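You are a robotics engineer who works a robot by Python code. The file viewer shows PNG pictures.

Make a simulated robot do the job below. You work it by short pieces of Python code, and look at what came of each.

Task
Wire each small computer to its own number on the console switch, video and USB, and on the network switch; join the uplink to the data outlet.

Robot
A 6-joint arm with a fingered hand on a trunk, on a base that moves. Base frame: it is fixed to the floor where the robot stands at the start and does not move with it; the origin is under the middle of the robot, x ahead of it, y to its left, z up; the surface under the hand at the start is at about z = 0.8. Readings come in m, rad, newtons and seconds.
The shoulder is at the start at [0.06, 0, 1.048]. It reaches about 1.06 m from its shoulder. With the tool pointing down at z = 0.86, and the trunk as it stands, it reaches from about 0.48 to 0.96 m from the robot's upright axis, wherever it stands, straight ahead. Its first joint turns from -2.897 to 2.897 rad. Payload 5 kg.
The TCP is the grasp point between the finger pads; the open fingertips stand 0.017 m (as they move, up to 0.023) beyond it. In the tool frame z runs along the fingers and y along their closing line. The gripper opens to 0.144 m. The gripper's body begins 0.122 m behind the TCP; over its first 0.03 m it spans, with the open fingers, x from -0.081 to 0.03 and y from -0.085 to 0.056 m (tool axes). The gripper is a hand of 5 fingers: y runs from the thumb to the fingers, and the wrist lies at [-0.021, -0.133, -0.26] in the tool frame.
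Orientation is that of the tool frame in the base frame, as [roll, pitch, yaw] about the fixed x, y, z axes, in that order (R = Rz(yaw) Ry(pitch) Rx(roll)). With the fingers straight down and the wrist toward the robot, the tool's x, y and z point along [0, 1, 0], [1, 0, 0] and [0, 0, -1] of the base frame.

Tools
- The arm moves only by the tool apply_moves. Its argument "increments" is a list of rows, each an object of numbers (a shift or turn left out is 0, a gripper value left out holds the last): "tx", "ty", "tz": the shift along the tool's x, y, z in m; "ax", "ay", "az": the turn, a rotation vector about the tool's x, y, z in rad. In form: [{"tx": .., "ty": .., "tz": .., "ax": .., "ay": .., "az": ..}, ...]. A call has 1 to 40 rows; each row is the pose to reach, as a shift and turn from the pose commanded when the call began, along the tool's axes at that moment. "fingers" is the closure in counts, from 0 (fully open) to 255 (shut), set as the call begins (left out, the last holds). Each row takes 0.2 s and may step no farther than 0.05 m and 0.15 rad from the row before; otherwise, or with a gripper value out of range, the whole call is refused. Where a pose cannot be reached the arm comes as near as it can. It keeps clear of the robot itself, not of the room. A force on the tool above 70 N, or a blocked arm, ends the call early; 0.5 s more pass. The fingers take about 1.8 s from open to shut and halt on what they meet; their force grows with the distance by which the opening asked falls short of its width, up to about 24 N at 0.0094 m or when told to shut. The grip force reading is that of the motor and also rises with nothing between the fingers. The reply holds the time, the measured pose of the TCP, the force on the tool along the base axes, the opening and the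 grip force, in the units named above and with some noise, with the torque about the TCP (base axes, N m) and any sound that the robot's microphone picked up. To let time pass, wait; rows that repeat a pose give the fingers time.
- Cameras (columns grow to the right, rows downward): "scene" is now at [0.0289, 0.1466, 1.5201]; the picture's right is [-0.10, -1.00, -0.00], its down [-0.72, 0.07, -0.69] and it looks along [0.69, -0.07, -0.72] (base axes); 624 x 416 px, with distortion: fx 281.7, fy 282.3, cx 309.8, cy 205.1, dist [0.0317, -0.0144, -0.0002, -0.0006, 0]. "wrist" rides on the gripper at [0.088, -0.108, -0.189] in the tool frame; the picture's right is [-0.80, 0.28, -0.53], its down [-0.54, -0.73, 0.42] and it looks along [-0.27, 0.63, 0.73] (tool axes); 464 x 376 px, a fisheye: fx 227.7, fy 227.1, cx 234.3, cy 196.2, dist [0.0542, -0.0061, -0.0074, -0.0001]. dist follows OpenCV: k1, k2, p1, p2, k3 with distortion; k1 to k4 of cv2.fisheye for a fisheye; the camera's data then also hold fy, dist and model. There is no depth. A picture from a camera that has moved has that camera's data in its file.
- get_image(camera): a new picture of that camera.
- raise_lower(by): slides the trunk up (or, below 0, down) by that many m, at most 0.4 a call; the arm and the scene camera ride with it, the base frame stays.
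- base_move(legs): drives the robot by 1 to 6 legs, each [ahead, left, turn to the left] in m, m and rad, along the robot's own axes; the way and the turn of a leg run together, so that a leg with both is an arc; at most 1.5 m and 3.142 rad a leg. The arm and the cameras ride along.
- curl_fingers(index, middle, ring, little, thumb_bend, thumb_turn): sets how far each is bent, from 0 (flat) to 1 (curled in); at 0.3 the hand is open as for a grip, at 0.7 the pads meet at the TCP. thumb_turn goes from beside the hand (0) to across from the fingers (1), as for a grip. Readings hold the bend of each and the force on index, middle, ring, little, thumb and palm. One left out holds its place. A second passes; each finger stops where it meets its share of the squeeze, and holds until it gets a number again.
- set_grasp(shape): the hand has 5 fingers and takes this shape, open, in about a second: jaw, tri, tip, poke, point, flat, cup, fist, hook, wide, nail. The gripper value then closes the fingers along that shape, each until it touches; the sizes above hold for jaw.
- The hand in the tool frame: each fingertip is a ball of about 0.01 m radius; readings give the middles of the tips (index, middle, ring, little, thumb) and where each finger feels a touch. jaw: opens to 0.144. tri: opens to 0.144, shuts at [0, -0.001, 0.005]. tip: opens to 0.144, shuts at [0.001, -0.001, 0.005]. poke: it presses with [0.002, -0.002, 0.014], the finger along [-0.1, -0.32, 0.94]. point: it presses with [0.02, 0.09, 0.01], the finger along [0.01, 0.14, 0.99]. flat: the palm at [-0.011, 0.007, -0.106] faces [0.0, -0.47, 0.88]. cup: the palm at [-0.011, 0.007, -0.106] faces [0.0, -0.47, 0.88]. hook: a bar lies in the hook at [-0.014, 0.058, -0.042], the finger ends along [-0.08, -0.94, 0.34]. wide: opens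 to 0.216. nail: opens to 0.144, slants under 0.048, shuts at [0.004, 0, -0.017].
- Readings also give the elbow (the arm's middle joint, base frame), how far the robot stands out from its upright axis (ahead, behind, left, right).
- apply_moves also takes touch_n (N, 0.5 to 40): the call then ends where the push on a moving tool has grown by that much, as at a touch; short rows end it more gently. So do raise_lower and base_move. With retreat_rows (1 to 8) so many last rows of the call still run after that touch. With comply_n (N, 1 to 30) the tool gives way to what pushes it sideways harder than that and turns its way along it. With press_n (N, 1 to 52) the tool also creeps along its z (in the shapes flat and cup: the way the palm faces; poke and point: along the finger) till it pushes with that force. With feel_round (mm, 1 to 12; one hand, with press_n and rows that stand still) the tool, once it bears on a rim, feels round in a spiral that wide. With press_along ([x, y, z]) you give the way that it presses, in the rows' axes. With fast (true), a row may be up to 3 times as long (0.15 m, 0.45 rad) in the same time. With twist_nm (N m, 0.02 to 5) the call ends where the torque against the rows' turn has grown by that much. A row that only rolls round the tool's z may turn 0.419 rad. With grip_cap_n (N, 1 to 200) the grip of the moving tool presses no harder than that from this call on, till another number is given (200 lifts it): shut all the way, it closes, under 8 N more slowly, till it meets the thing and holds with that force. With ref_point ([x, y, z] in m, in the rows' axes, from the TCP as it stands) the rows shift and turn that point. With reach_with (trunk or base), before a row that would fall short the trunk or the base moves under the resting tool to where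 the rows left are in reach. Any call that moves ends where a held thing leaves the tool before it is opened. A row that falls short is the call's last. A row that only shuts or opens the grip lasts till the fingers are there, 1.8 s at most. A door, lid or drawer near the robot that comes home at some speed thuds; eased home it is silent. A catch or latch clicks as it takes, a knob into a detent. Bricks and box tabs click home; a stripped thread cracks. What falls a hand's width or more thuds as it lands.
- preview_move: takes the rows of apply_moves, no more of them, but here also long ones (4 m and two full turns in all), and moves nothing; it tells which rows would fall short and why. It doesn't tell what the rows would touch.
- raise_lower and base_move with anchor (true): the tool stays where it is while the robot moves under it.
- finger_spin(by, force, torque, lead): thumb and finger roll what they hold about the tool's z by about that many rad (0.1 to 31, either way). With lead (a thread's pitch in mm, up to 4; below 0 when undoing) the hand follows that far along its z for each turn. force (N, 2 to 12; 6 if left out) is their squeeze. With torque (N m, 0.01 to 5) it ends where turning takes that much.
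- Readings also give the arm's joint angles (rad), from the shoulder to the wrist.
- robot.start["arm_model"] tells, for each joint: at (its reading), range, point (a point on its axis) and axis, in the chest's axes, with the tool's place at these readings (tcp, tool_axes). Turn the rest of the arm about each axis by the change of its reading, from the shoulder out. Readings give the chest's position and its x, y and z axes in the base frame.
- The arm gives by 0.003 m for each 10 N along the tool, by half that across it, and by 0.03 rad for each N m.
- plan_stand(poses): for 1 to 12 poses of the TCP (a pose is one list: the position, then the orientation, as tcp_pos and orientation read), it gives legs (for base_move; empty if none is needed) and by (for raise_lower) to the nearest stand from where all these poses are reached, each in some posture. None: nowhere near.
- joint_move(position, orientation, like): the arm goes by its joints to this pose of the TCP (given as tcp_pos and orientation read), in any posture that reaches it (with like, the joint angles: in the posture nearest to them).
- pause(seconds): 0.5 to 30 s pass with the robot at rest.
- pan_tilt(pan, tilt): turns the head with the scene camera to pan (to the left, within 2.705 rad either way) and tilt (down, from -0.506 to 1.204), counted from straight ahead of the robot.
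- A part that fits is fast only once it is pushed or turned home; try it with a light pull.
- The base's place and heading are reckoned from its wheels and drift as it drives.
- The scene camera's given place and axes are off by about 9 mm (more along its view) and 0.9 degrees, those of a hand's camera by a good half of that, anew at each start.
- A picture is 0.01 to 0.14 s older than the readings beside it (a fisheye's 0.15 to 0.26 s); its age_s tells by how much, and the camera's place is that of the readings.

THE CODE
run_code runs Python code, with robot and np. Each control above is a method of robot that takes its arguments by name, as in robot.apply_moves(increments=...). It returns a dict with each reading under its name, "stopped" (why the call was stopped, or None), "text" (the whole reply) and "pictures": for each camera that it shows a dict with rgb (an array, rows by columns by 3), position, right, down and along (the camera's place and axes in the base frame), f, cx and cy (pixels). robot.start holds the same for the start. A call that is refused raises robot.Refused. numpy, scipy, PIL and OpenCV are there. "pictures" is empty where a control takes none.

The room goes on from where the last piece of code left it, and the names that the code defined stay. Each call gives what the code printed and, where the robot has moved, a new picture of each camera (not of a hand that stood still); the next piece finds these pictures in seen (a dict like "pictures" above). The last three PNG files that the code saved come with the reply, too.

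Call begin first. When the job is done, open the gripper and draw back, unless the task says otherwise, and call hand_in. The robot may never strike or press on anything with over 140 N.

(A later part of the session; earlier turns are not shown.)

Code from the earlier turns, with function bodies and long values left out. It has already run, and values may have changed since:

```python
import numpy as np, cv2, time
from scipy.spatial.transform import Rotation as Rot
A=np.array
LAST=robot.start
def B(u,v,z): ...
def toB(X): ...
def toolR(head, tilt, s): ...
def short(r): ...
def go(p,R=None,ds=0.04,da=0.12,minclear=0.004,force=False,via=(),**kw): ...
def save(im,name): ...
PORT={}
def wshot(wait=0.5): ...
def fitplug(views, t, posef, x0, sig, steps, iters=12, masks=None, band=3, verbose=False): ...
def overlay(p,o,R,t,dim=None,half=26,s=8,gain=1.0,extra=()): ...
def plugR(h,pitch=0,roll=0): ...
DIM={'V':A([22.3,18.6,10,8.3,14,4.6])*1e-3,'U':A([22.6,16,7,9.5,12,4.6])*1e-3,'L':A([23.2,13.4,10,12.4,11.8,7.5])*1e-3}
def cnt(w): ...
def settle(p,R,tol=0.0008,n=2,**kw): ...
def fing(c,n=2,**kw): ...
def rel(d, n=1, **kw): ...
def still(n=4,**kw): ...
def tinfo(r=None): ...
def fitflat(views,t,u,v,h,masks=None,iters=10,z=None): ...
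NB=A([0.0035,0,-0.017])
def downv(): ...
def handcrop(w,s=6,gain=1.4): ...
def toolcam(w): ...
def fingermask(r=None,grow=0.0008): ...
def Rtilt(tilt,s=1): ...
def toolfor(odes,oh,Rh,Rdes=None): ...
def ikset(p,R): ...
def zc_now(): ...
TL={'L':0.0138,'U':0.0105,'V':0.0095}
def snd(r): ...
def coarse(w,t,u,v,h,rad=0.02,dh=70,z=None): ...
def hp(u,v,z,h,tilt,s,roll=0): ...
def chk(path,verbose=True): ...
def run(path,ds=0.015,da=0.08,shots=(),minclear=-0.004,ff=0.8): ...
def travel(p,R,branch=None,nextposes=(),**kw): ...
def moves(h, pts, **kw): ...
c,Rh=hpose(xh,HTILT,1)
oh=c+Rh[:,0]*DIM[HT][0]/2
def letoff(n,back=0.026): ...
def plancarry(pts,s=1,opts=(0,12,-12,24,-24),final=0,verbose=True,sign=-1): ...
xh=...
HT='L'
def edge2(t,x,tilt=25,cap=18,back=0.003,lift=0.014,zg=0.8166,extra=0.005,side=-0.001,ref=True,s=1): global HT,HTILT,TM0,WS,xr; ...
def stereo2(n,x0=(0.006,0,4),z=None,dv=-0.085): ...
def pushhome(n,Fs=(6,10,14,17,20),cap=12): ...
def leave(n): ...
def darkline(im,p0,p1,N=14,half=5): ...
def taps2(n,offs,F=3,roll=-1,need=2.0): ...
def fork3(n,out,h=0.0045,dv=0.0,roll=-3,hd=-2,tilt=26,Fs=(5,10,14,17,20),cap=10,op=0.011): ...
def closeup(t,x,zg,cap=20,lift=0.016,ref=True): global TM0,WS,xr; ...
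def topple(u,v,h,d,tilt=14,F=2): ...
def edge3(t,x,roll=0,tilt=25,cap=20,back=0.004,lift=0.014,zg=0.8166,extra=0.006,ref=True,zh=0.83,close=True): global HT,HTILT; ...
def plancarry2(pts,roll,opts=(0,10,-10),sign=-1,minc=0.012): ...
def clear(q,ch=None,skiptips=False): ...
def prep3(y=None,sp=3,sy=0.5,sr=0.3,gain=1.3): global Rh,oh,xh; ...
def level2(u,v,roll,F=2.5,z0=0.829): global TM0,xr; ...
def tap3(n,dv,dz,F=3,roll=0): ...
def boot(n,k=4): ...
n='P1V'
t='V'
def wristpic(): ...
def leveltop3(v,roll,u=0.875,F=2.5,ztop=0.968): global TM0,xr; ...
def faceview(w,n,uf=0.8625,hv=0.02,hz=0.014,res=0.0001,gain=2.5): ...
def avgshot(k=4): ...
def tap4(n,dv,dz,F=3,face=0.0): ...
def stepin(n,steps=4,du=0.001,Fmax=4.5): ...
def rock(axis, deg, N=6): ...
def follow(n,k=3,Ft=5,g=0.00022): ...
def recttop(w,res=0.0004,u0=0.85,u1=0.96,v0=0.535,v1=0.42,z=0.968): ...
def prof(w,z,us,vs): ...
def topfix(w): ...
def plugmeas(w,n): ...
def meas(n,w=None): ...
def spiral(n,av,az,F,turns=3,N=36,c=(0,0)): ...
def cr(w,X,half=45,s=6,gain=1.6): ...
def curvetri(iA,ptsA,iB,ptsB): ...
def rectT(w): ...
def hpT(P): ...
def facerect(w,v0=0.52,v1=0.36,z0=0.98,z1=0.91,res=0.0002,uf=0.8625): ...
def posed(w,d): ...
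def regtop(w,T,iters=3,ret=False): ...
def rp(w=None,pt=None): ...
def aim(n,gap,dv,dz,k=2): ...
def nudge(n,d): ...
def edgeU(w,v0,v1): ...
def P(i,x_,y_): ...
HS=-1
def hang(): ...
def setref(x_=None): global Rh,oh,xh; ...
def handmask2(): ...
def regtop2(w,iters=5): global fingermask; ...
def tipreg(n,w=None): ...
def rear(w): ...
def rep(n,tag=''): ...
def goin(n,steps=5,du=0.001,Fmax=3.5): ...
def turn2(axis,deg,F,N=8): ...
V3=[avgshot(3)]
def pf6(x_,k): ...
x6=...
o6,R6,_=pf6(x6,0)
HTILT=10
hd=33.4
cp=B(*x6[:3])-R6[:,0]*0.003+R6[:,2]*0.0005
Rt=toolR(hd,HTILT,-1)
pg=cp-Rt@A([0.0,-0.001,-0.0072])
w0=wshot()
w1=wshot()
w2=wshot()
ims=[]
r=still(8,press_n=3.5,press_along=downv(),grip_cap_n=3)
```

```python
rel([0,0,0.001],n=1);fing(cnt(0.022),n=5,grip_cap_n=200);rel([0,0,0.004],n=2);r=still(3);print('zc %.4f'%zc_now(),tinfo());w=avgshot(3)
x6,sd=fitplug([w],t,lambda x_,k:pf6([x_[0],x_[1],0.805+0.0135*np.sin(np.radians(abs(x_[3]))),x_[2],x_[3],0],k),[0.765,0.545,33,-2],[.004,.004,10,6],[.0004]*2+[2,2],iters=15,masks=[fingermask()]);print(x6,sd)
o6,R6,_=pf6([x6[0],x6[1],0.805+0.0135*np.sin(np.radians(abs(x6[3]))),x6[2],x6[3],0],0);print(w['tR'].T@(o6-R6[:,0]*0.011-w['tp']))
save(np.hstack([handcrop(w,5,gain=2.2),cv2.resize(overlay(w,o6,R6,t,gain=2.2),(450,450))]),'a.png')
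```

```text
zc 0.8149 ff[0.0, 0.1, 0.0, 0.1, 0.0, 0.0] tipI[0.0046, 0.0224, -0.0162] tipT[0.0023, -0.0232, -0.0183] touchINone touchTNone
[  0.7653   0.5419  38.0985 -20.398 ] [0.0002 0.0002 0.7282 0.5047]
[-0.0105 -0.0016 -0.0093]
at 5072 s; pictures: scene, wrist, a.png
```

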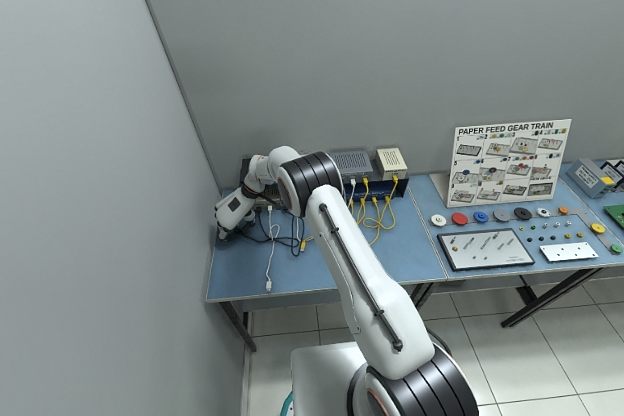

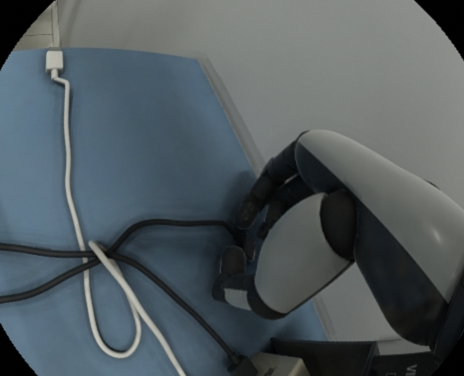

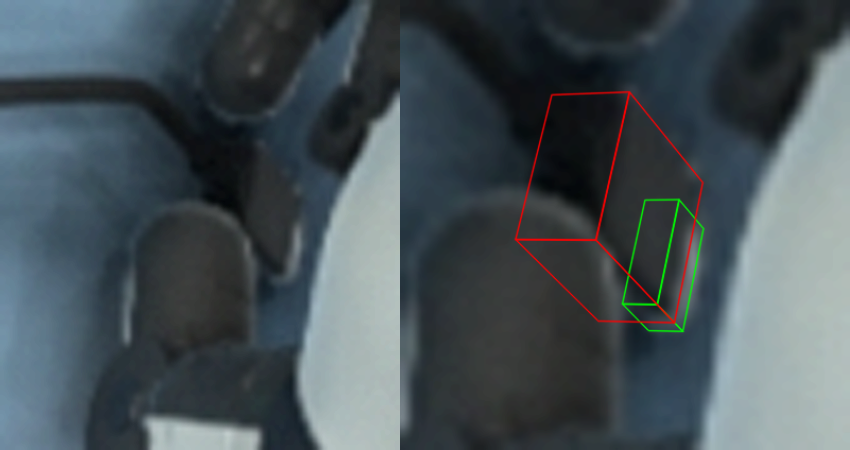

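```python
moves(36,[(0.002,0,0.001),(0.004,0,0.002)]);r=still(10,fingers=255,grip_cap_n=6);print(short(r),tinfo())
if r['finger forces'][0]>1.5:
    path=[hp(0.745,0.532,0.821,25,HTILT,-1,0),hp(0.715,0.522,0.821,12,HTILT,-1,0),hp(0.705,0.52,0.816,5,HTILT,-1,0)]
    if chk(path): run(path,ds=0.004,da=0.03)
    fing(cnt(0.026),n=6,grip_cap_n=200);rel([0,0,0.03],n=5,fingers=cnt(0.036))
    go(*hp(0.745,0.525,0.862,5,5,-1,0),ds=0.01);V3=[avgshot(3)]
    go(*hp(0.73,0.49,0.88,-25,5,-1,0),ds=0.015);V3.append(avgshot(3))
    o=[cr(w,B(0.72,0.525,0.81),half=35,s=8,gain=2.2) for w in V3[:2]];save(np.hstack([x_[0] for x_ in o]),'a.png')
```

```text
B[0.7606 0.541  0.8004] F[-0.1  0.2  0.7] w0.0155 ff5.5 st=None  ff[5.1, 0.1, 0.0, 0.1, 5.1, 0.0] tipI[0.004, 0.017, -0.016] tipT[0.0028, -0.021, -0.0183] touchI[0.004, 0.0101, -0.0165] touchT[0.0025, -0.0107, -0.0171]
True [-0.38  0.88  0.    1.66  1.06  0.69 -2.55] (0.035106345651382063, 'lwall', 3) 0.1 every row is in reach

0 B[0.7498 0.5346 0.8038] F[ 0.1 -0.5 -0.2] w0.0155 ff6.4 st=None  5.0 []
1 B[0.7231 0.5242 0.8055] F[-0.2  0.1  0. ] w0.0148 ff5.9 st=None  5.5 []
2 B[0.7125 0.5222 0.8013] F[-0.2  0.4  0.4] w0.0148 ff5.8 st=None  5.4 []
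at 5089 s; pictures: scene, wrist, a.png
```

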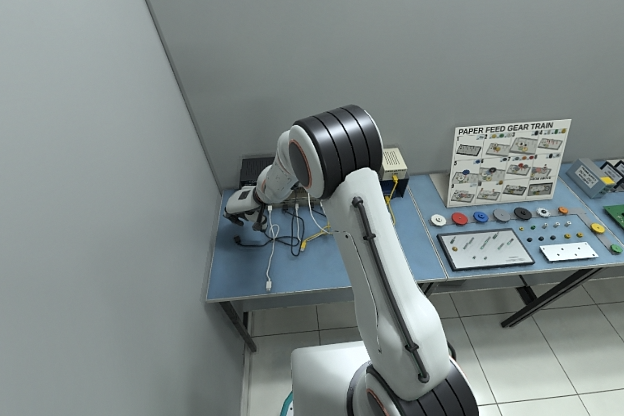

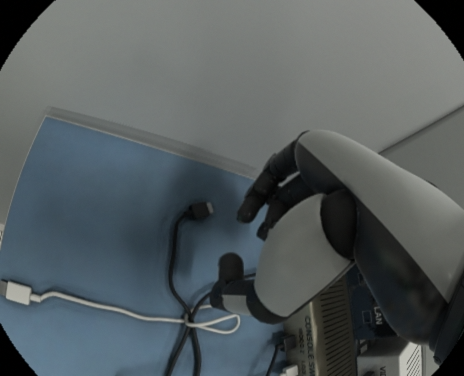

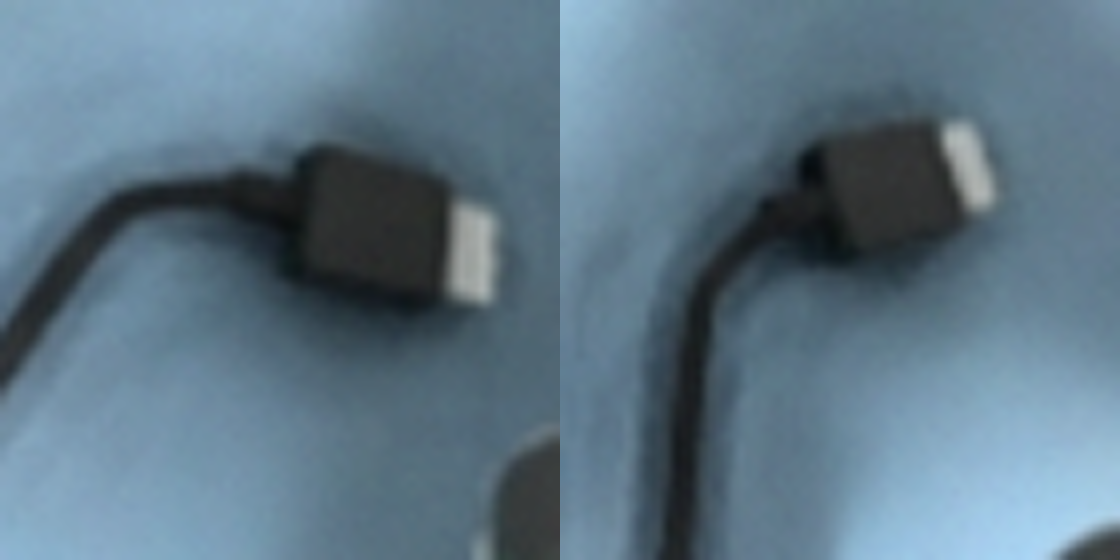

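```python
c,sc=coarse(V3[0],t,0.725,0.53,20,0.02,40,None);print(c,sc)
x6,sd=fitplug(V3[:2],t,pf6,[c[0],c[1],0.805,c[2],0,0],[.004,.004,.003,10,10,10],[.0004]*3+[2,2,2.5],iters=15,masks=[fingermask()]*2);print(np.round(x6,4),np.round(sd,4))
x,(o_,Rp)=fitflat(V3[:2],t,*c,masks=[fingermask()]*2);print(x);save(np.hstack([overlay(w_,o_,Rp,t,gain=2.2,half=30,s=8) for w_ in V3[:2]]),'a.png')
```

```text
(0.7284999999999999, 0.5425000000000001, np.int64(24)) 0.9014925790273678
[ 0.7286  0.5429  0.805  21.6637  3.1701 -2.711 ] [0.0002 0.0002 0.0004 0.3804 0.643  1.025 ]
[ 0.7284  0.5426 22.6712]
at 5089 s; pictures: a.png
```

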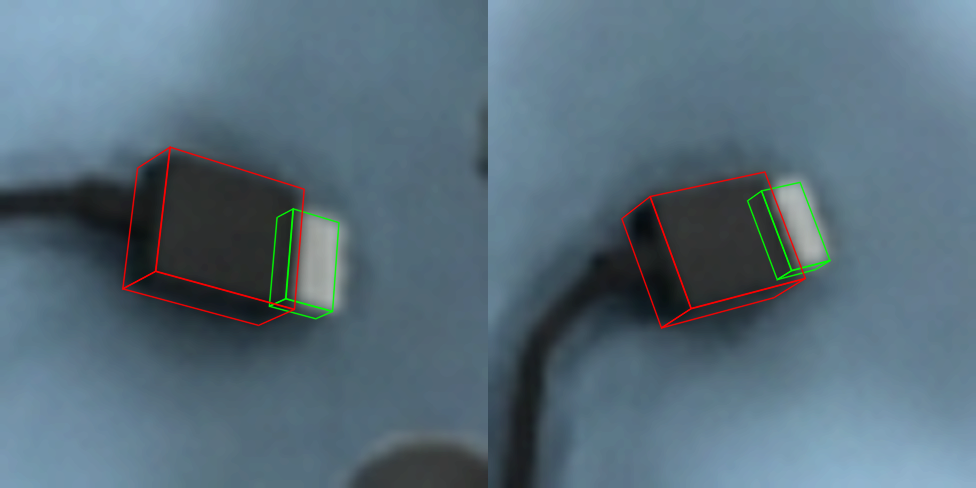

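```python
HTILT=11
def inhand(w,x0):
    x3,(o3,R3)=fitflat([w],HT,*x0,masks=[fingermask()]);c=w['tR'].T@(o3-R3[:,0]*DIM[HT][0]/2-w['tp']);e=Rot.from_matrix(Rtilt(HTILT,HS).T@w['tR'].T@R3).as_euler('ZYX',degrees=True)
    xr=np.r_[c,e[0],-e[1],e[2]];print('inhand',x3,xr);return xr,overlay(w,o3,R3,HT,gain=2)
Rp=plugR(x[2]);p,R=hp(x[0],x[1],0.832,x[2],HTILT,-1,0);p=p-Rp[:,0]*0.0075+R[:,1]*0.001
print([(np.round(q[[4,5,6]],2).tolist(),clear(q,skiptips=True)) for q in ikset(p-[0,0,0.016],R)])
go(p+[0,0,0.03],R,fingers=cnt(0.0245),grip_cap_n=200,ds=0.015);go(p,R,ds=0.008);still(2);settle(p,R)
rel([0,0,0.8163-zc_now()],n=6,touch_n=3);r=still(3);print('zc %.4f'%zc_now(),r['mean force'],LAST['finger forces']);w0=avgshot(2);xr,im0=inhand(w0,x)
r=still(10,fingers=255,grip_cap_n=20);print('zc %.4f'%zc_now(),short(r),tinfo());w1=avgshot(2);xr,im1=inhand(w1,x)
rel([0,0,0.010],n=4);r=still(3);print(short(r),tinfo());w2=avgshot(2)
save(np.hstack([cv2.resize(im0,(450,450)),cv2.resize(im1,(450,450)),handcrop(w2,5,gain=2)]),'a.png')
```

```text
[([-1.91, -0.95, 1.04], (0.03337462021040618, 'lwall', 3)), ([0.73, 0.95, -2.61], (0.03337154287359214, 'lwall', 3))]
zc 0.8168 [0.12, -0.08, 0.06] [0.1, 0.1, 0.0, 0.0, 0.0, 0.0]
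inhand [ 0.7284  0.5423 23.8809] [-0.0024 -0.0016 -0.0057  1.2131  0.2219 -0.0318]
zc 0.8168 B[0.7268 0.5433 0.8008] F[0.4 0.2 2.9] w0.0116 ff19.6 st=None  ff[16.8, 0.0, 0.1, 0.0, 16.6, 0.0] tipI[0.005, 0.0148, -0.016] tipT[0.0042, -0.0187, -0.018] touchI[-0.0011, 0.009, -0.007] touchT[-0.0006, -0.0112, -0.0067]
inhand [ 0.7287  0.5418 24.3327] [-0.002  -0.0013 -0.0043  1.6954  0.2644 -0.0335]
B[0.7269 0.5421 0.8103] F[-0.4  0.3  0.7] w0.0108 ff19.9 st=None  ff[17.0, 0.1, 0.0, 0.0, 17.1, 0.0] tipI[0.005, 0.0148, -0.016] tipT[0.0029, -0.0193, -0.0164] touchI[-0.0013, 0.0084, -0.0062] touchT[-0.0011, -0.0103, -0.0068]
at 5104 s; pictures: scene, wrist, a.png
```

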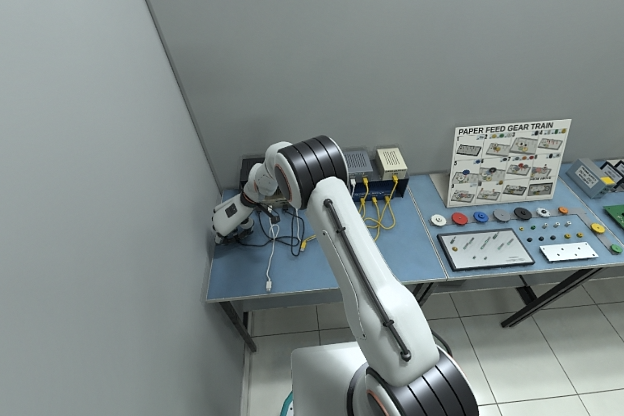

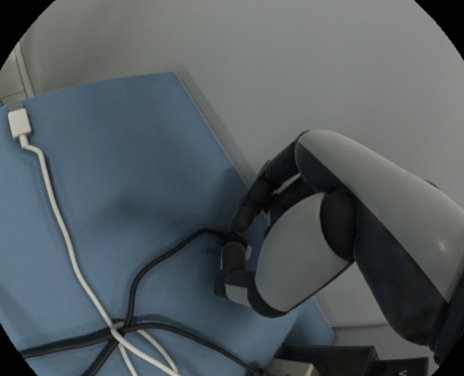

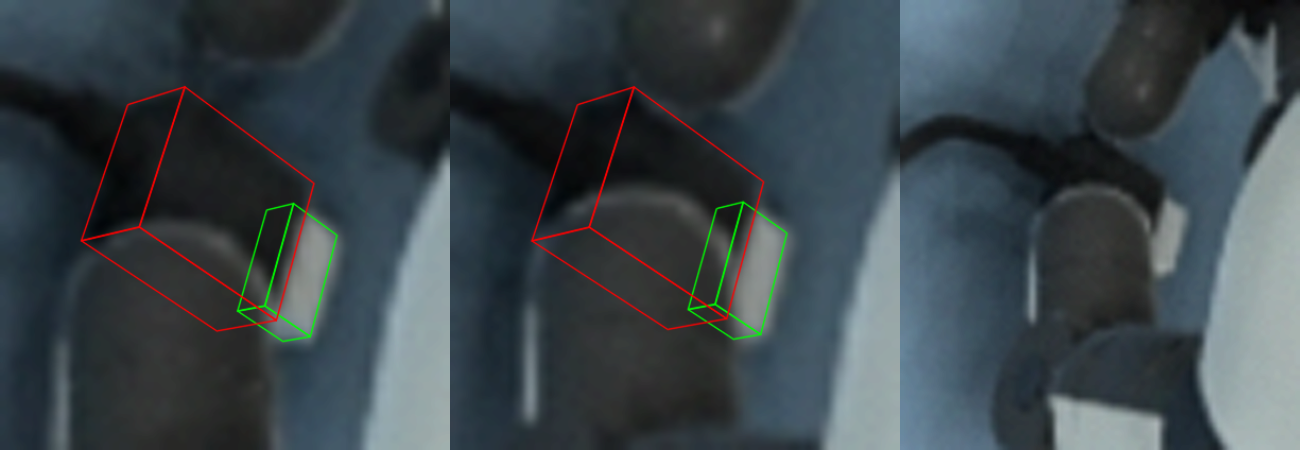

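```python
rel([0,0,0.819-zc_now()],n=4);r=still(6,press_n=1.5,press_along=downv());z0=zc_now();print('set zc %.4f'%z0,tinfo())
fing(cnt(0.021),n=4,grip_cap_n=200);moves(x[2],[(-0.0005,0,-0.0005),(-0.001,0,-0.001),(-0.001,0,-0.0016)]);r=still(3);print('zc %.4f'%zc_now(),r['mean force'],tinfo())
r=still(10,fingers=255,grip_cap_n=20);print('zc %.4f'%zc_now(),short(r),tinfo());w1=avgshot(2);xr,im1=inhand(w1,x)
rel([0,0,0.010],n=4);r=still(3);print(short(r),tinfo());w2=avgshot(2)
save(np.hstack([cv2.resize(im1,(450,450)),handcrop(w2,5,gain=2)]),'a.png')
```

```text
set zc 0.8178 ff[18.0, 0.0, 0.1, 0.0, 18.2, 0.0] tipI[0.005, 0.0148, -0.016] tipT[0.0038, -0.0182, -0.0167] touchI[0.0008, 0.0094, -0.0081] touchT[-0.0013, -0.0111, -0.0071]
zc 0.8158 [0.13, -0.23, 0.29] ff[0.1, 0.1, 0.0, 0.0, 0.0, 0.1] tipI[0.0039, 0.021, -0.0165] tipT[0.0032, -0.0216, -0.0169] touchINone touchTNone
zc 0.8162 B[0.7245 0.5423 0.8001] F[ 0.2 -1.   1.6] w0.0137 ff19.9 st=None  ff[16.2, 0.1, 0.0, 0.1, 16.8, 0.0] tipI[0.004, 0.0162, -0.0154] tipT[0.0031, -0.0185, -0.0184] touchI[-0.0011, 0.0092, -0.0085] touchT[-0.0014, -0.011, -0.0079]
inhand [ 0.728   0.5437 22.1246] [-0.0044 -0.     -0.0049 -0.5227  0.2963 -0.0236]
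B[0.7258 0.5413 0.8093] F[-0.4  0.4 -0.3] w0.0131 ff19.3 st=None  ff[15.6, 0.0, 0.0, 0.1, 16.1, 0.1] tipI[0.004, 0.0162, -0.0154] tipT[0.0031, -0.0185, -0.0184] touchI[-0.0012, 0.0091, -0.0088] touchT[-0.001, -0.011, -0.0085]
at 5117 s; pictures: scene, wrist, a.png
```

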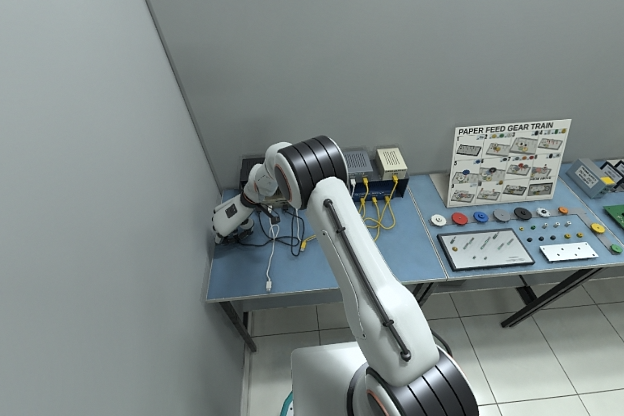

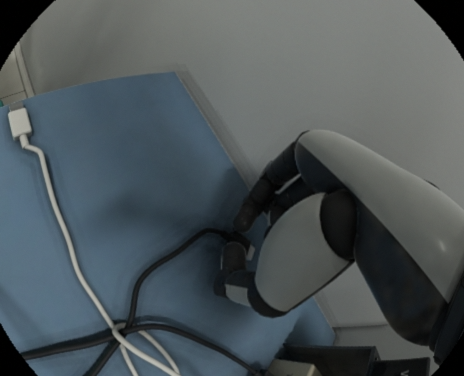

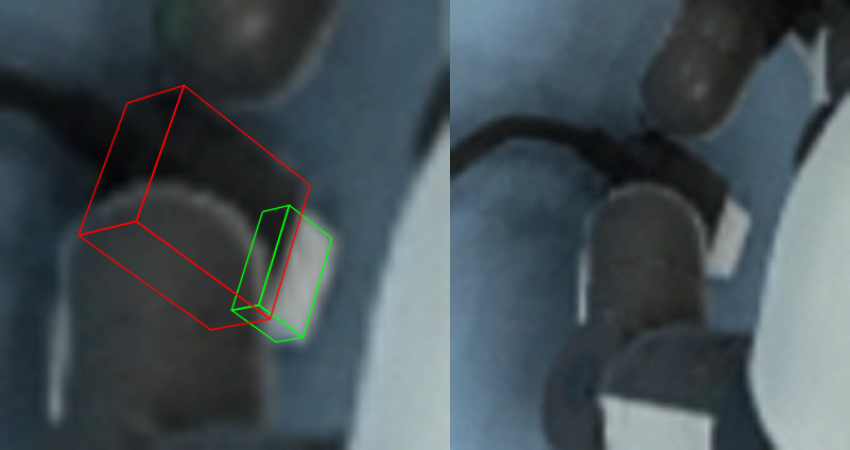

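```python
setref([-0.0037,-0.0009,-0.0065,0,0,0]);xr=xh.copy();w_ref=w2
path=[hp(0.73,0.53,0.86,18,HTILT,-1,0),hp(0.755,0.50,0.91,8,HTILT,-1,0),hp(0.79,0.48,0.96,0,HTILT,-1,0),hp(0.82,0.475,0.997,0,HTILT,-1,0),hp(0.869,0.475,0.996,0,HTILT,-1,0)]
if chk(path): run(path,ds=0.008,da=0.04)
w0=avgshot(2)
rel([0,0,-0.016],n=10,touch_n=1.2);r=still(7,press_n=2,press_along=downv());wl=avgshot(2);ql,Pl,sd=regtop2(wl)
print('zc %.4f'%zc_now(),r['mean force'],LAST['finger forces'],tinfo(),LAST['width'],LAST['finger_force']);print(toB(wl['tp']+wl['tR']@xh[:3]),toB(ql['tp']+ql['tR']@xh[:3]),np.round(sd*1000,2),hang())
save(np.hstack([cv2.resize(overlay(toolcam(w_),oh,Rh,HT,gain=2),(450,450)) for w_ in (w_ref,w0,wl)]),'b.png')
```

```text
True [-0.24  0.89  0.    1.11  0.45  1.09 -2.07] (0.04113177323016672, 'lwall', 3) 0.13 every row is in reach

0 B[0.7362 0.5323 0.8457] F[-0.3  0.   0.1] w0.0131 ff20.5 st=None  15.7 []
1 B[0.761  0.5018 0.8927] F[ 0.4 -0.1 -0.7] w0.0131 ff20.3 st=None  15.6 []
2 B[0.7959 0.4785 0.9412] F[ 0.   0.  -0.3] w0.0130 ff20.0 st=None  15.6 []
3 B[0.827  0.476  0.9826] F[ 0.6  0.4 -0.1] w0.0130 ff20.4 st=None  15.7 []
4 B[0.8745 0.4759 0.9804] F[ 0.1  0.  -1. ] w0.0125 ff20.1 st=None  15.4 []
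zc 0.9819 [0.04, -0.3, 1.28] [16.7, 0.0, 0.1, 0.0, 17.5, 0.1] ff[16.7, 0.0, 0.1, 0.0, 17.5, 0.1] tipI[0.0048, 0.0166, -0.016] tipT[0.0029, -0.019, -0.0174] touchI[-0.0004, 0.0086, -0.0092] touchT[-0.0002, -0.0115, -0.0082] 0.0127 19.7
[0.8783 0.4739 0.9736] [0.8796 0.4757 0.9728] [0.34 0.16 0.44 2.75 2.06 1.5 ] [-0.2 -0.  -0. ]
at 5132 s; pictures: scene, wrist, b.png
```

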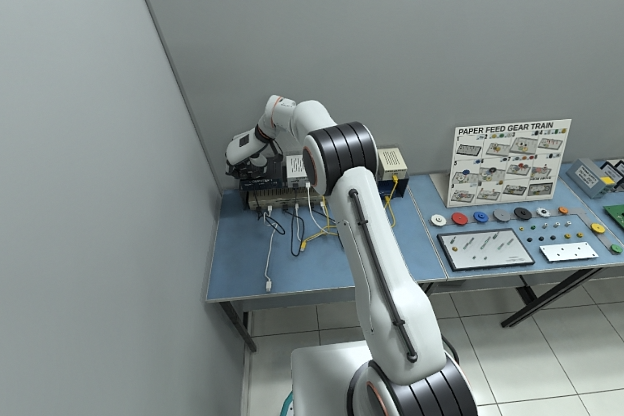

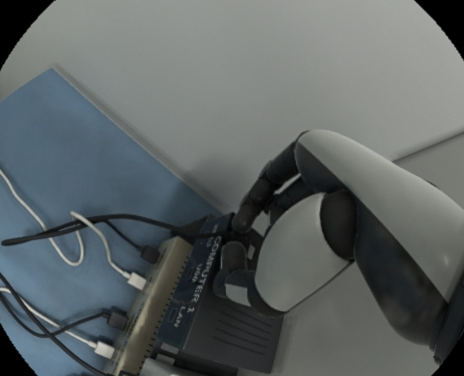

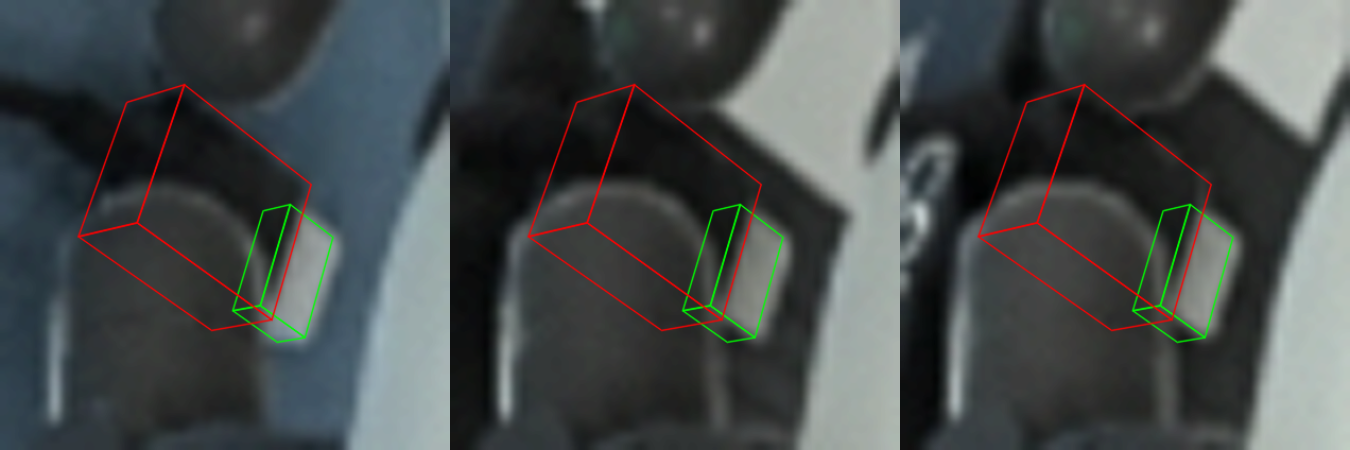

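```python
rel([0,0,0.008],n=2); rel([-0.052,0,0],n=4); r=go(*hp(0.82,0.482,0.944,0,HTILT,-1,0)); print(short(r),tinfo())
p,R=toolfor(PORT[n]+B(-TL[HT]-0.005,0,0),oh,Rh,plugR(0)); r=go(p,R,ds=0.005); print(short(r),tinfo())
d=aim(n,3,0.5,0.3)
w=wshot(0.3); save(w['rgb'],'a.png')
print(clear(A(LAST['joint angles']),skiptips=True))
```

```text
B[0.8261 0.4826 0.9288] F[ 0.1  0.3 -0.2] w0.0125 ff20.2 st=None  ff[16.0, 0.0, 0.0, 0.0, 16.5, 0.0] tipI[0.0048, 0.0166, -0.016] tipT[0.0029, -0.019, -0.0174] touchI[-0.0002, 0.0088, -0.0095] touchT[-0.0003, -0.0113, -0.0065]
B[0.8349 0.4837 0.9248] F[ 0.5  0.2 -0.7] w0.0125 ff19.8 st=None  ff[16.0, 0.1, 0.0, 0.0, 16.4, 0.1] tipI[0.0048, 0.0166, -0.016] tipT[0.0029, -0.019, -0.0174] touchI[0.0005, 0.0091, -0.0096] touchT[0.0004, -0.0119, -0.0072]
aim [-3.9  0.1  0.8] [-0.2 -0.  -0.1]
(0.026610110624641713, 'rack', 1)
at 5139 s; pictures: scene, wrist, a.png
```

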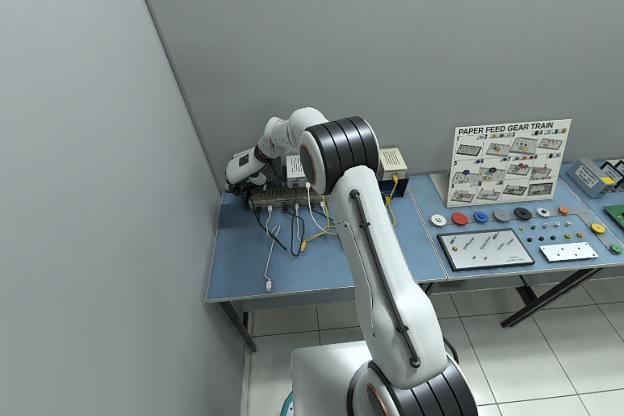

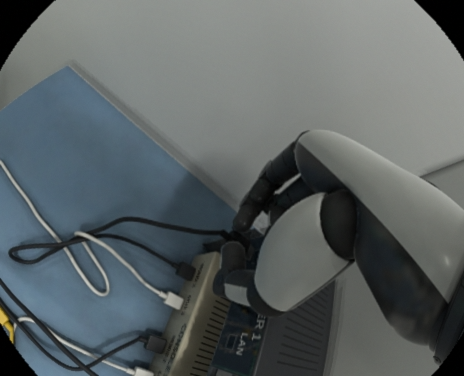

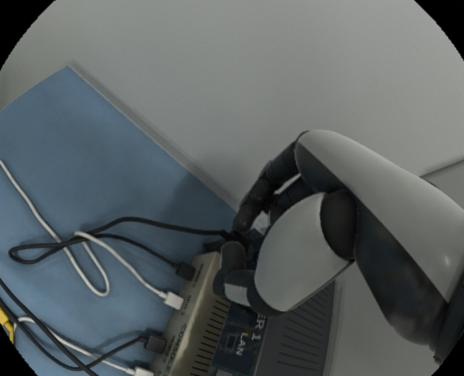

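```python
d=aim(n,1.5,0.5,0.3,k=1)
d,F,q=goin(n,steps=6)
```

```text
aim [-0.7  0.  -0.2] [-0.2 -0.  -0.1]
 [-1.2 -3.5 -1.1] rear -23.7 [-0.2 -0.  -0.1] [ 0.  -0.2 -0.5] tI 4.1 tT 2.9 0.0123 20.0
 [1.8 0.1 0. ] rear -23.6 [-0.2 -0.  -0.1] [-0.1 -0.3 -0.2] tI 4.1 tT 2.9 0.0123 19.8
 [ 2.5  0.1 -0.4] rear -24.1 [-0.2 -0.  -0.1] [-0.4  0.6  0.3] tI 4.1 tT 2.9 0.0123 19.6
 [ 3.3 -0.  -0.6] rear -24.7 [-0.1 -0.   0. ] [-2.2 -1.5  0. ] tI 4.6 tT 2.9 0.0121 20.7
 [ 1.8  4.2 -0.5] rear -24.6 [-0.2 -0.  -0.1] [-2.6 -1.6 -0.7] tI 4.6 tT 2.9 0.0116 19.7
 [4.4 1.  0. ] rear -24.8 [-0.2 -0.  -0.1] [-2.4  0.2 -1.2] tI 4.6 tT 4.5 0.0115 20.4
at 5152 s; pictures: scene, wrist
```

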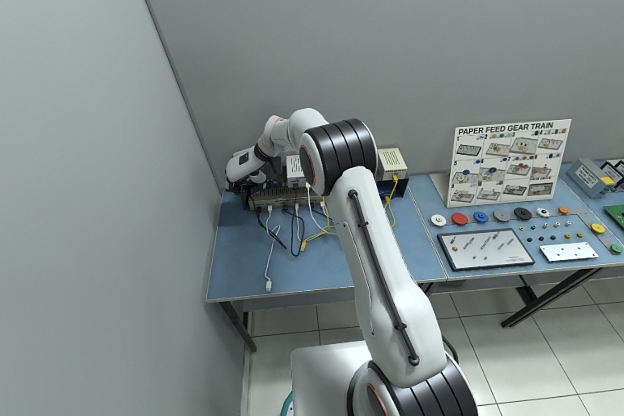

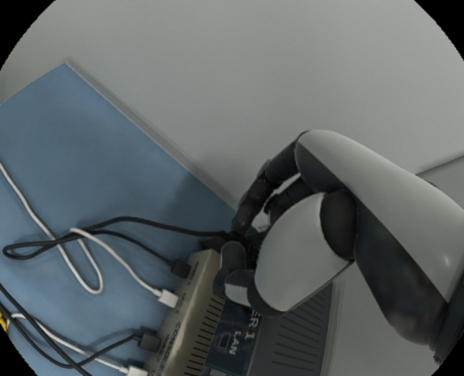

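```python
r=still(5); print(short(r),tinfo()); 
for i in range(3): rep(n)
w=avgshot()
save(cr(w,(170,190,290,310),7) if False else cv2.resize(np.clip((w['rgb'][190:310,170:290].astype(float)/255)**0.55*300,0,255).astype(np.uint8),None,fx=7,fy=7,interpolation=cv2.INTER_CUBIC),'a.png')
```

```text
B[0.8417 0.4827 0.9255] F[-2.4  1.  -1.2] w0.0115 ff20.3 st=None  ff[16.0, 0.0, 0.1, 0.0, 16.8, 0.0] tipI[0.0046, 0.0162, -0.0144] tipT[0.0045, -0.0188, -0.017] touchI[0.0007, 0.009, -0.0077] touchT[-0.0003, -0.0102, -0.0079]
 [4.3 0.9 0. ] rear -24.9 [-0.2 -0.  -0.1] [-2.6  0.1 -1. ] tI 4.6 tT 4.5 0.0115 19.7
 [ 4.5  1.  -0. ] rear -24.8 [-0.2 -0.  -0.1] [-2.5  0.2 -1.5] tI 4.6 tT 4.5 0.0115 20.1
 [ 4.4  1.  -0. ] rear -24.9 [-0.2 -0.  -0.1] [-2.6  0.4 -1.1] tI 4.6 tT 4.5 0.0115 19.9
at 5156 s; pictures: scene, wrist, a.png
```

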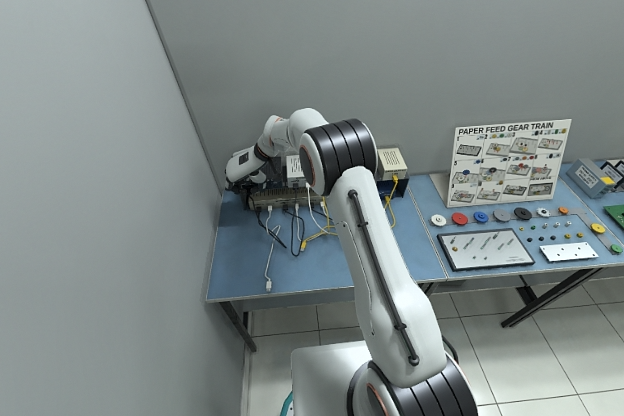

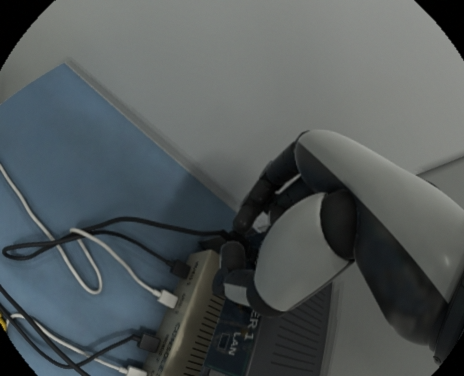

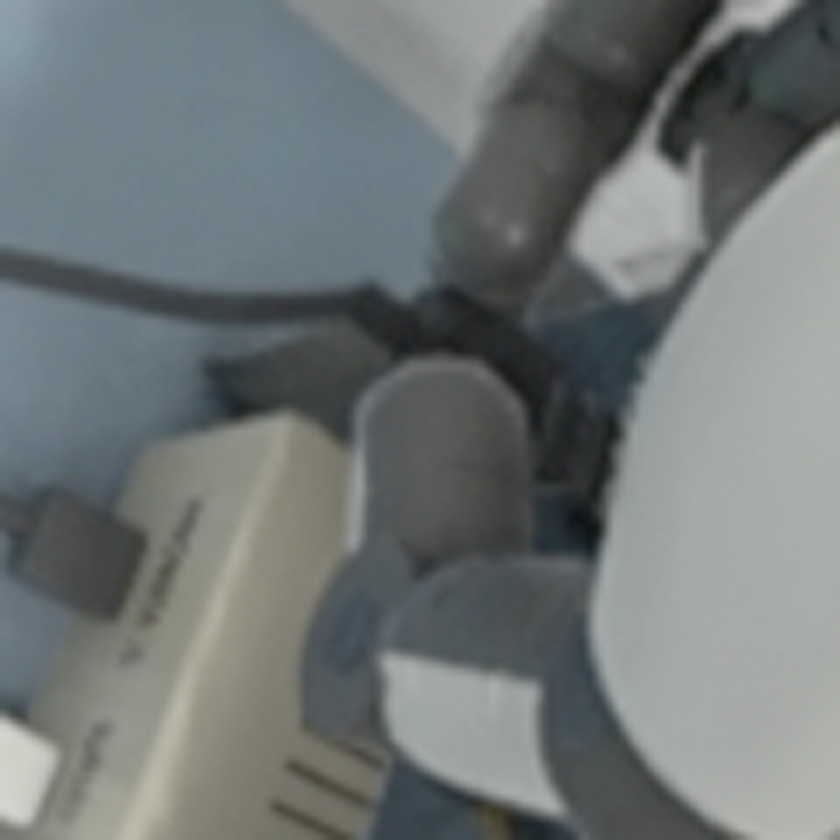

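```python
for k in range(3):
    rel([0.001,0,0],n=2);r=still(4);d,F,q=rep(n);print(tinfo(),snd(r))
    if -F[0]>6 or LAST['width']<0.0105: break
```

```text
[ 3.8 -1.8 -0.8] rear -25.0 [-0. -0.  0.] [-4.7  2.4 -0.7] tI 4.3 tT 4.9 0.012 20.0
ff[17.7, 0.0, 0.1, 0.0, 16.1, 0.0] tipI[0.0043, 0.0166, -0.016] tipT[0.0049, -0.0184, -0.0178] touchI[-0.0008, 0.0089, -0.0083] touchT[0.0003, -0.0112, -0.0065] []
 [ 4.5 -1.7 -0.5] rear -25.0 [-0.2 -0.  -0.1] [-5.5  1.8 -0.4] tI 4.5 tT 4.9 0.012 19.8
ff[16.6, 0.0, 0.0, 0.0, 16.7, 0.0] tipI[0.0045, 0.0153, -0.0162] tipT[0.0049, -0.0184, -0.0178] touchI[0.001, 0.0091, -0.0077] touchT[0.0002, -0.0116, -0.0068] []
 [ 6.2  1.2 -0.2] rear -25.5 [-0.1  0.2  0. ] [-7.9 -0.8 -0.2] tI 4.5 tT 4.9 0.012 20.1
ff[16.4, 0.0, 0.1, 0.0, 17.6, 0.0] tipI[0.0045, 0.0153, -0.0162] tipT[0.0049, -0.0184, -0.0178] touchI[0.0006, 0.0085, -0.0073] touchT[0.0007, -0.0111, -0.0069] []
at 5162 s; pictures: scene, wrist
```

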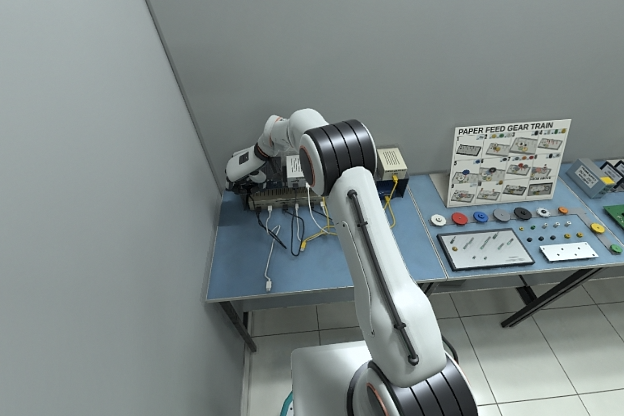

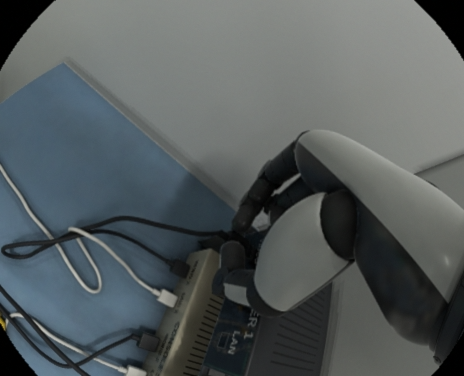

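```python
r=still(5)
for i in range(3): rep(n)
w=avgshot()
def zz(w,box=(190,310,170,290),s=7,g=0.55): return cv2.resize(np.clip((w['rgb'][box[0]:box[1],box[2]:box[3]].astype(float)/255)**g*300,0,255).astype(np.uint8),None,fx=s,fy=s,interpolation=cv2.INTER_CUBIC)
save(zz(w),'a.png'); print(tinfo())
```

```text
[ 6.3  1.2 -0.3] rear -25.4 [-0.1  0.2  0. ] [-7.6 -0.7 -0.1] tI 4.5 tT 4.9 0.012 19.8
 [ 6.5  1.3 -0.4] rear -25.5 [-0.1  0.2  0. ] [-7.4 -1.  -0.3] tI 4.5 tT 4.9 0.012 20.5
 [ 6.3  1.3 -0.2] rear -25.5 [-0.1  0.2  0. ] [-7.8 -0.8 -0.2] tI 4.5 tT 4.9 0.012 19.6
ff[16.3, 0.0, 0.0, 0.2, 17.5, 0.0] tipI[0.0045, 0.0153, -0.0162] tipT[0.0049, -0.0184, -0.0178] touchI[-0.001, 0.0091, -0.0082] touchT[-0.0003, -0.0105, -0.0074]
at 5167 s; pictures: scene, wrist, a.png
```

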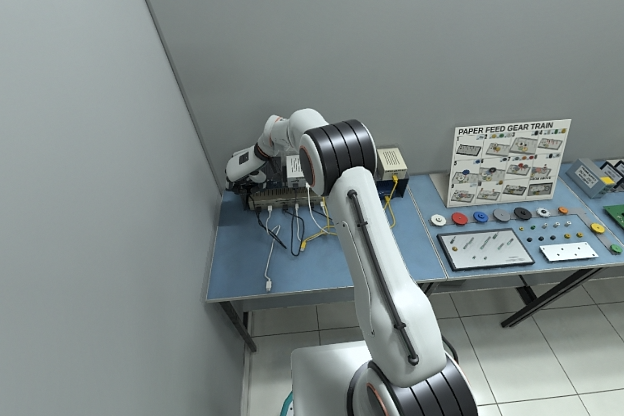

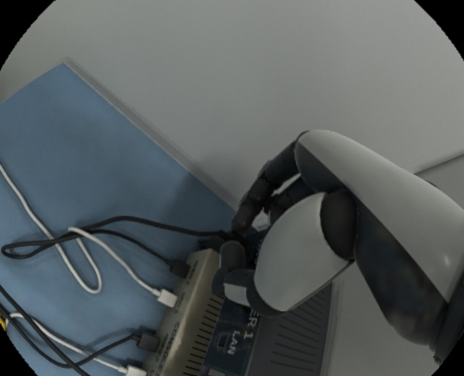

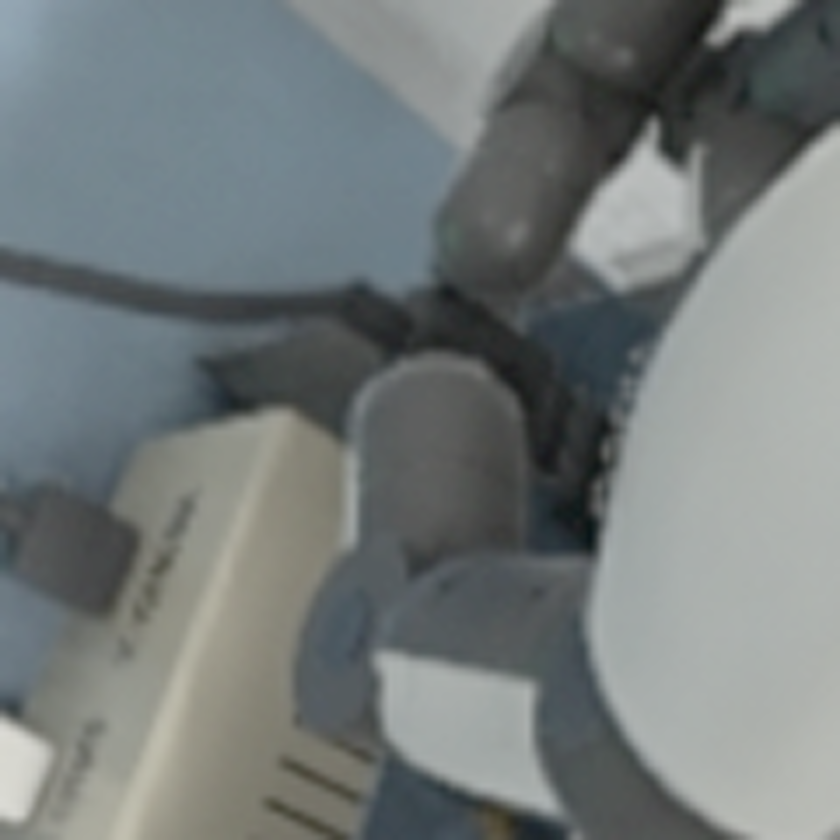

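```python
d,F,q=turn2(0,-3,7); print(tinfo())
w=avgshot(2); save(zz(w),'a.png')
```

```text
turn 0 -3.0 [] [ 6.9  0.8 -0.6] rear -25.1 [-0.2  0.2 -2.6] [-6.8 -1.6 -0.4] tI 5.0 tT 3.4 0.0117 20.3
ff[16.2, 0.0, 0.0, 0.0, 18.1, 0.0] tipI[0.005, 0.0162, -0.015] tipT[0.0034, -0.0189, -0.0165] touchI[0.0001, 0.0083, -0.0077] touchT[-0.0014, -0.0114, -0.0069]
at 5171 s; pictures: scene, wrist, a.png
```

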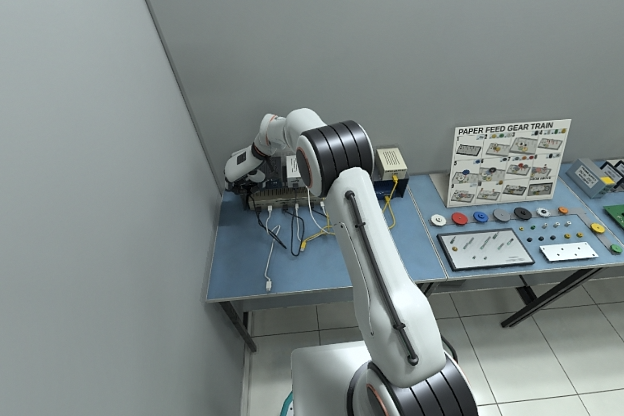

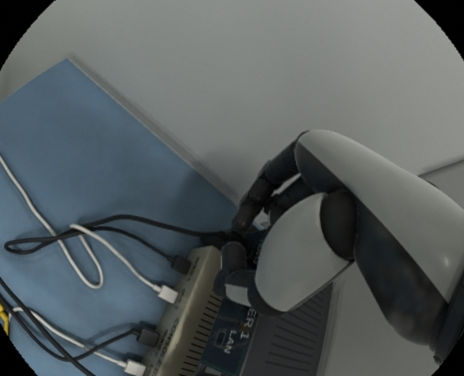

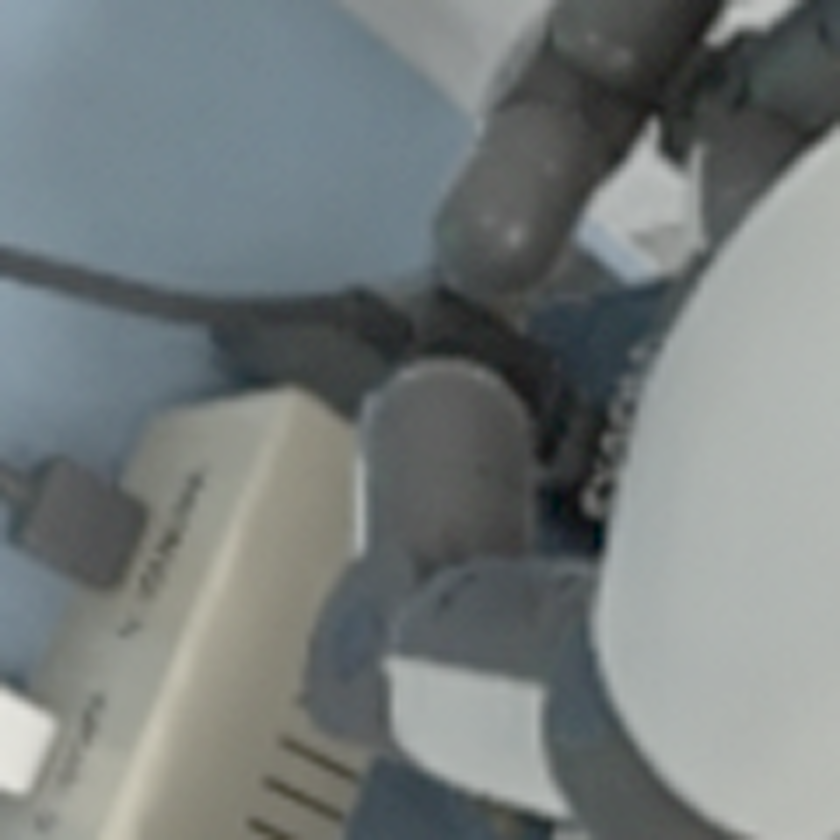

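```python
d,F,q=turn2(0,2,8); print(tinfo())
w=avgshot(2); save(zz(w),'a.png')
```

```text
turn 0 +2.0 [] [ 8.2  1.6 -0.5] rear -27.0 [-0.3 -0.1 -0.9] [-9.2 -0.9  0.2] tI 5.0 tT 4.7 0.0123 19.4
ff[17.0, 0.1, 0.0, 0.1, 17.8, 0.1] tipI[0.005, 0.0162, -0.015] tipT[0.0047, -0.0193, -0.0186] touchI[0.0002, 0.0091, -0.0077] touchT[0.0, -0.0116, -0.0068]
at 5175 s; pictures: scene, wrist, a.png
```

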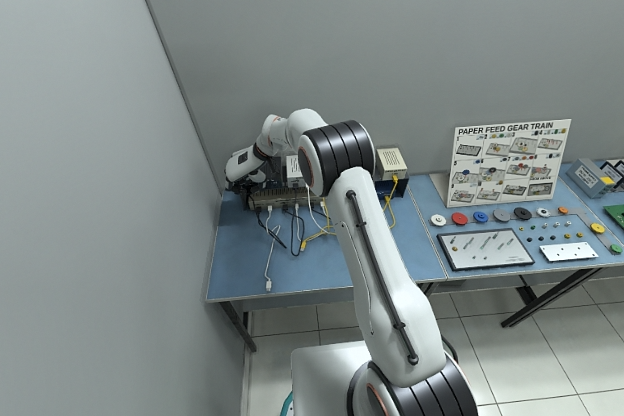

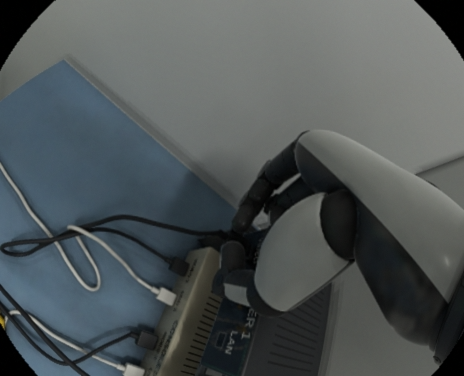

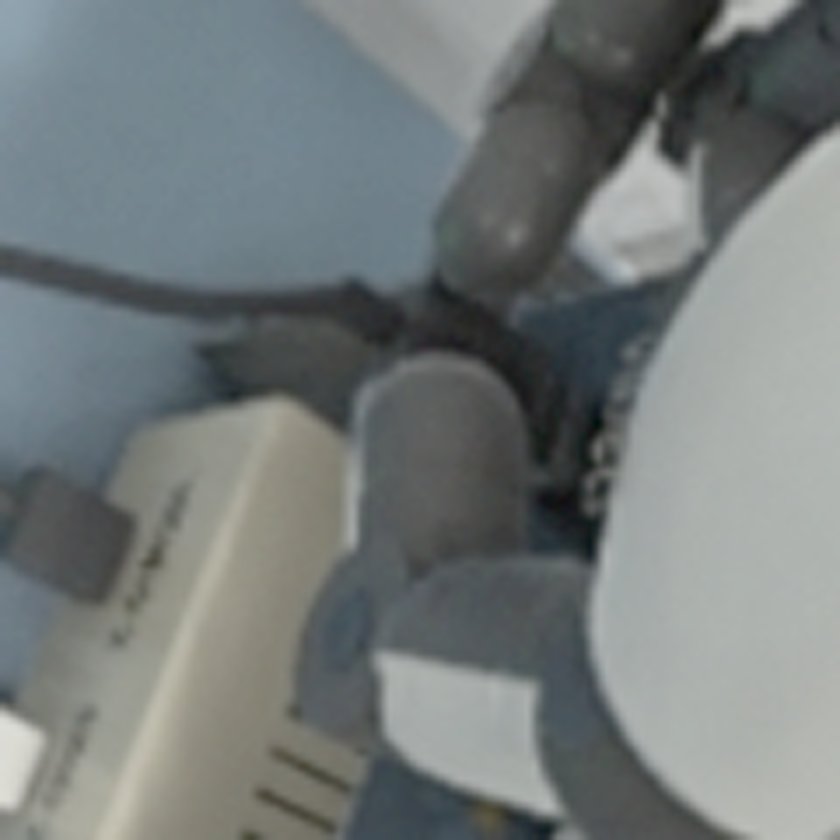

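```python
for k in range(3):
    r1=rel([0.001,-0.0002,0],n=2);r=still(4);d,F,q=rep(n);print(tinfo(),snd(r1),snd(r))
    if -F[0]>13.5 or LAST['width']<0.0108 or snd(r1) or snd(r): break
w=avgshot(2); save(zz(w),'a.png')
```

```text
[ 8.2  1.4 -0.6] rear -27.0 [-0.1 -0.  -1. ] [-9.4  0.9  0.1] tI 5.0 tT 4.7 0.0123 20.3
ff[17.9, 0.0, 0.0, 0.0, 17.0, 0.0] tipI[0.005, 0.0162, -0.015] tipT[0.0047, -0.0193, -0.0186] touchI[-0.0001, 0.009, -0.0084] touchT[-0.0006, -0.0114, -0.0067] [] []
 [10.   1.3 -0.2] rear -28.1 [-0.1 -0.3 -1. ] [-7.9  0.7  0.5] tI 5.7 tT 4.7 0.0118 19.9
ff[17.3, 1.9, 0.1, 0.0, 16.6, 0.0] tipI[0.0057, 0.0168, -0.0155] tipT[0.0047, -0.0193, -0.0186] touchI[0.0009, 0.0092, -0.0076] touchT[0.0, -0.0111, -0.0068] [] []
 [ 9.9  1.2 -0.2] rear -28.6 [-0.1 -0.2 -1. ] [-9.3  0.5  0.1] tI 5.7 tT 4.0 0.0122 20.1
ff[17.6, 1.9, 0.0, 0.0, 17.1, 0.1] tipI[0.0057, 0.0168, -0.0155] tipT[0.004, -0.0197, -0.0179] touchI[0.0001, 0.0087, -0.0082] touchT[-0.0007, -0.011, -0.0061] [] []
at 5182 s; pictures: scene, wrist, a.png
```

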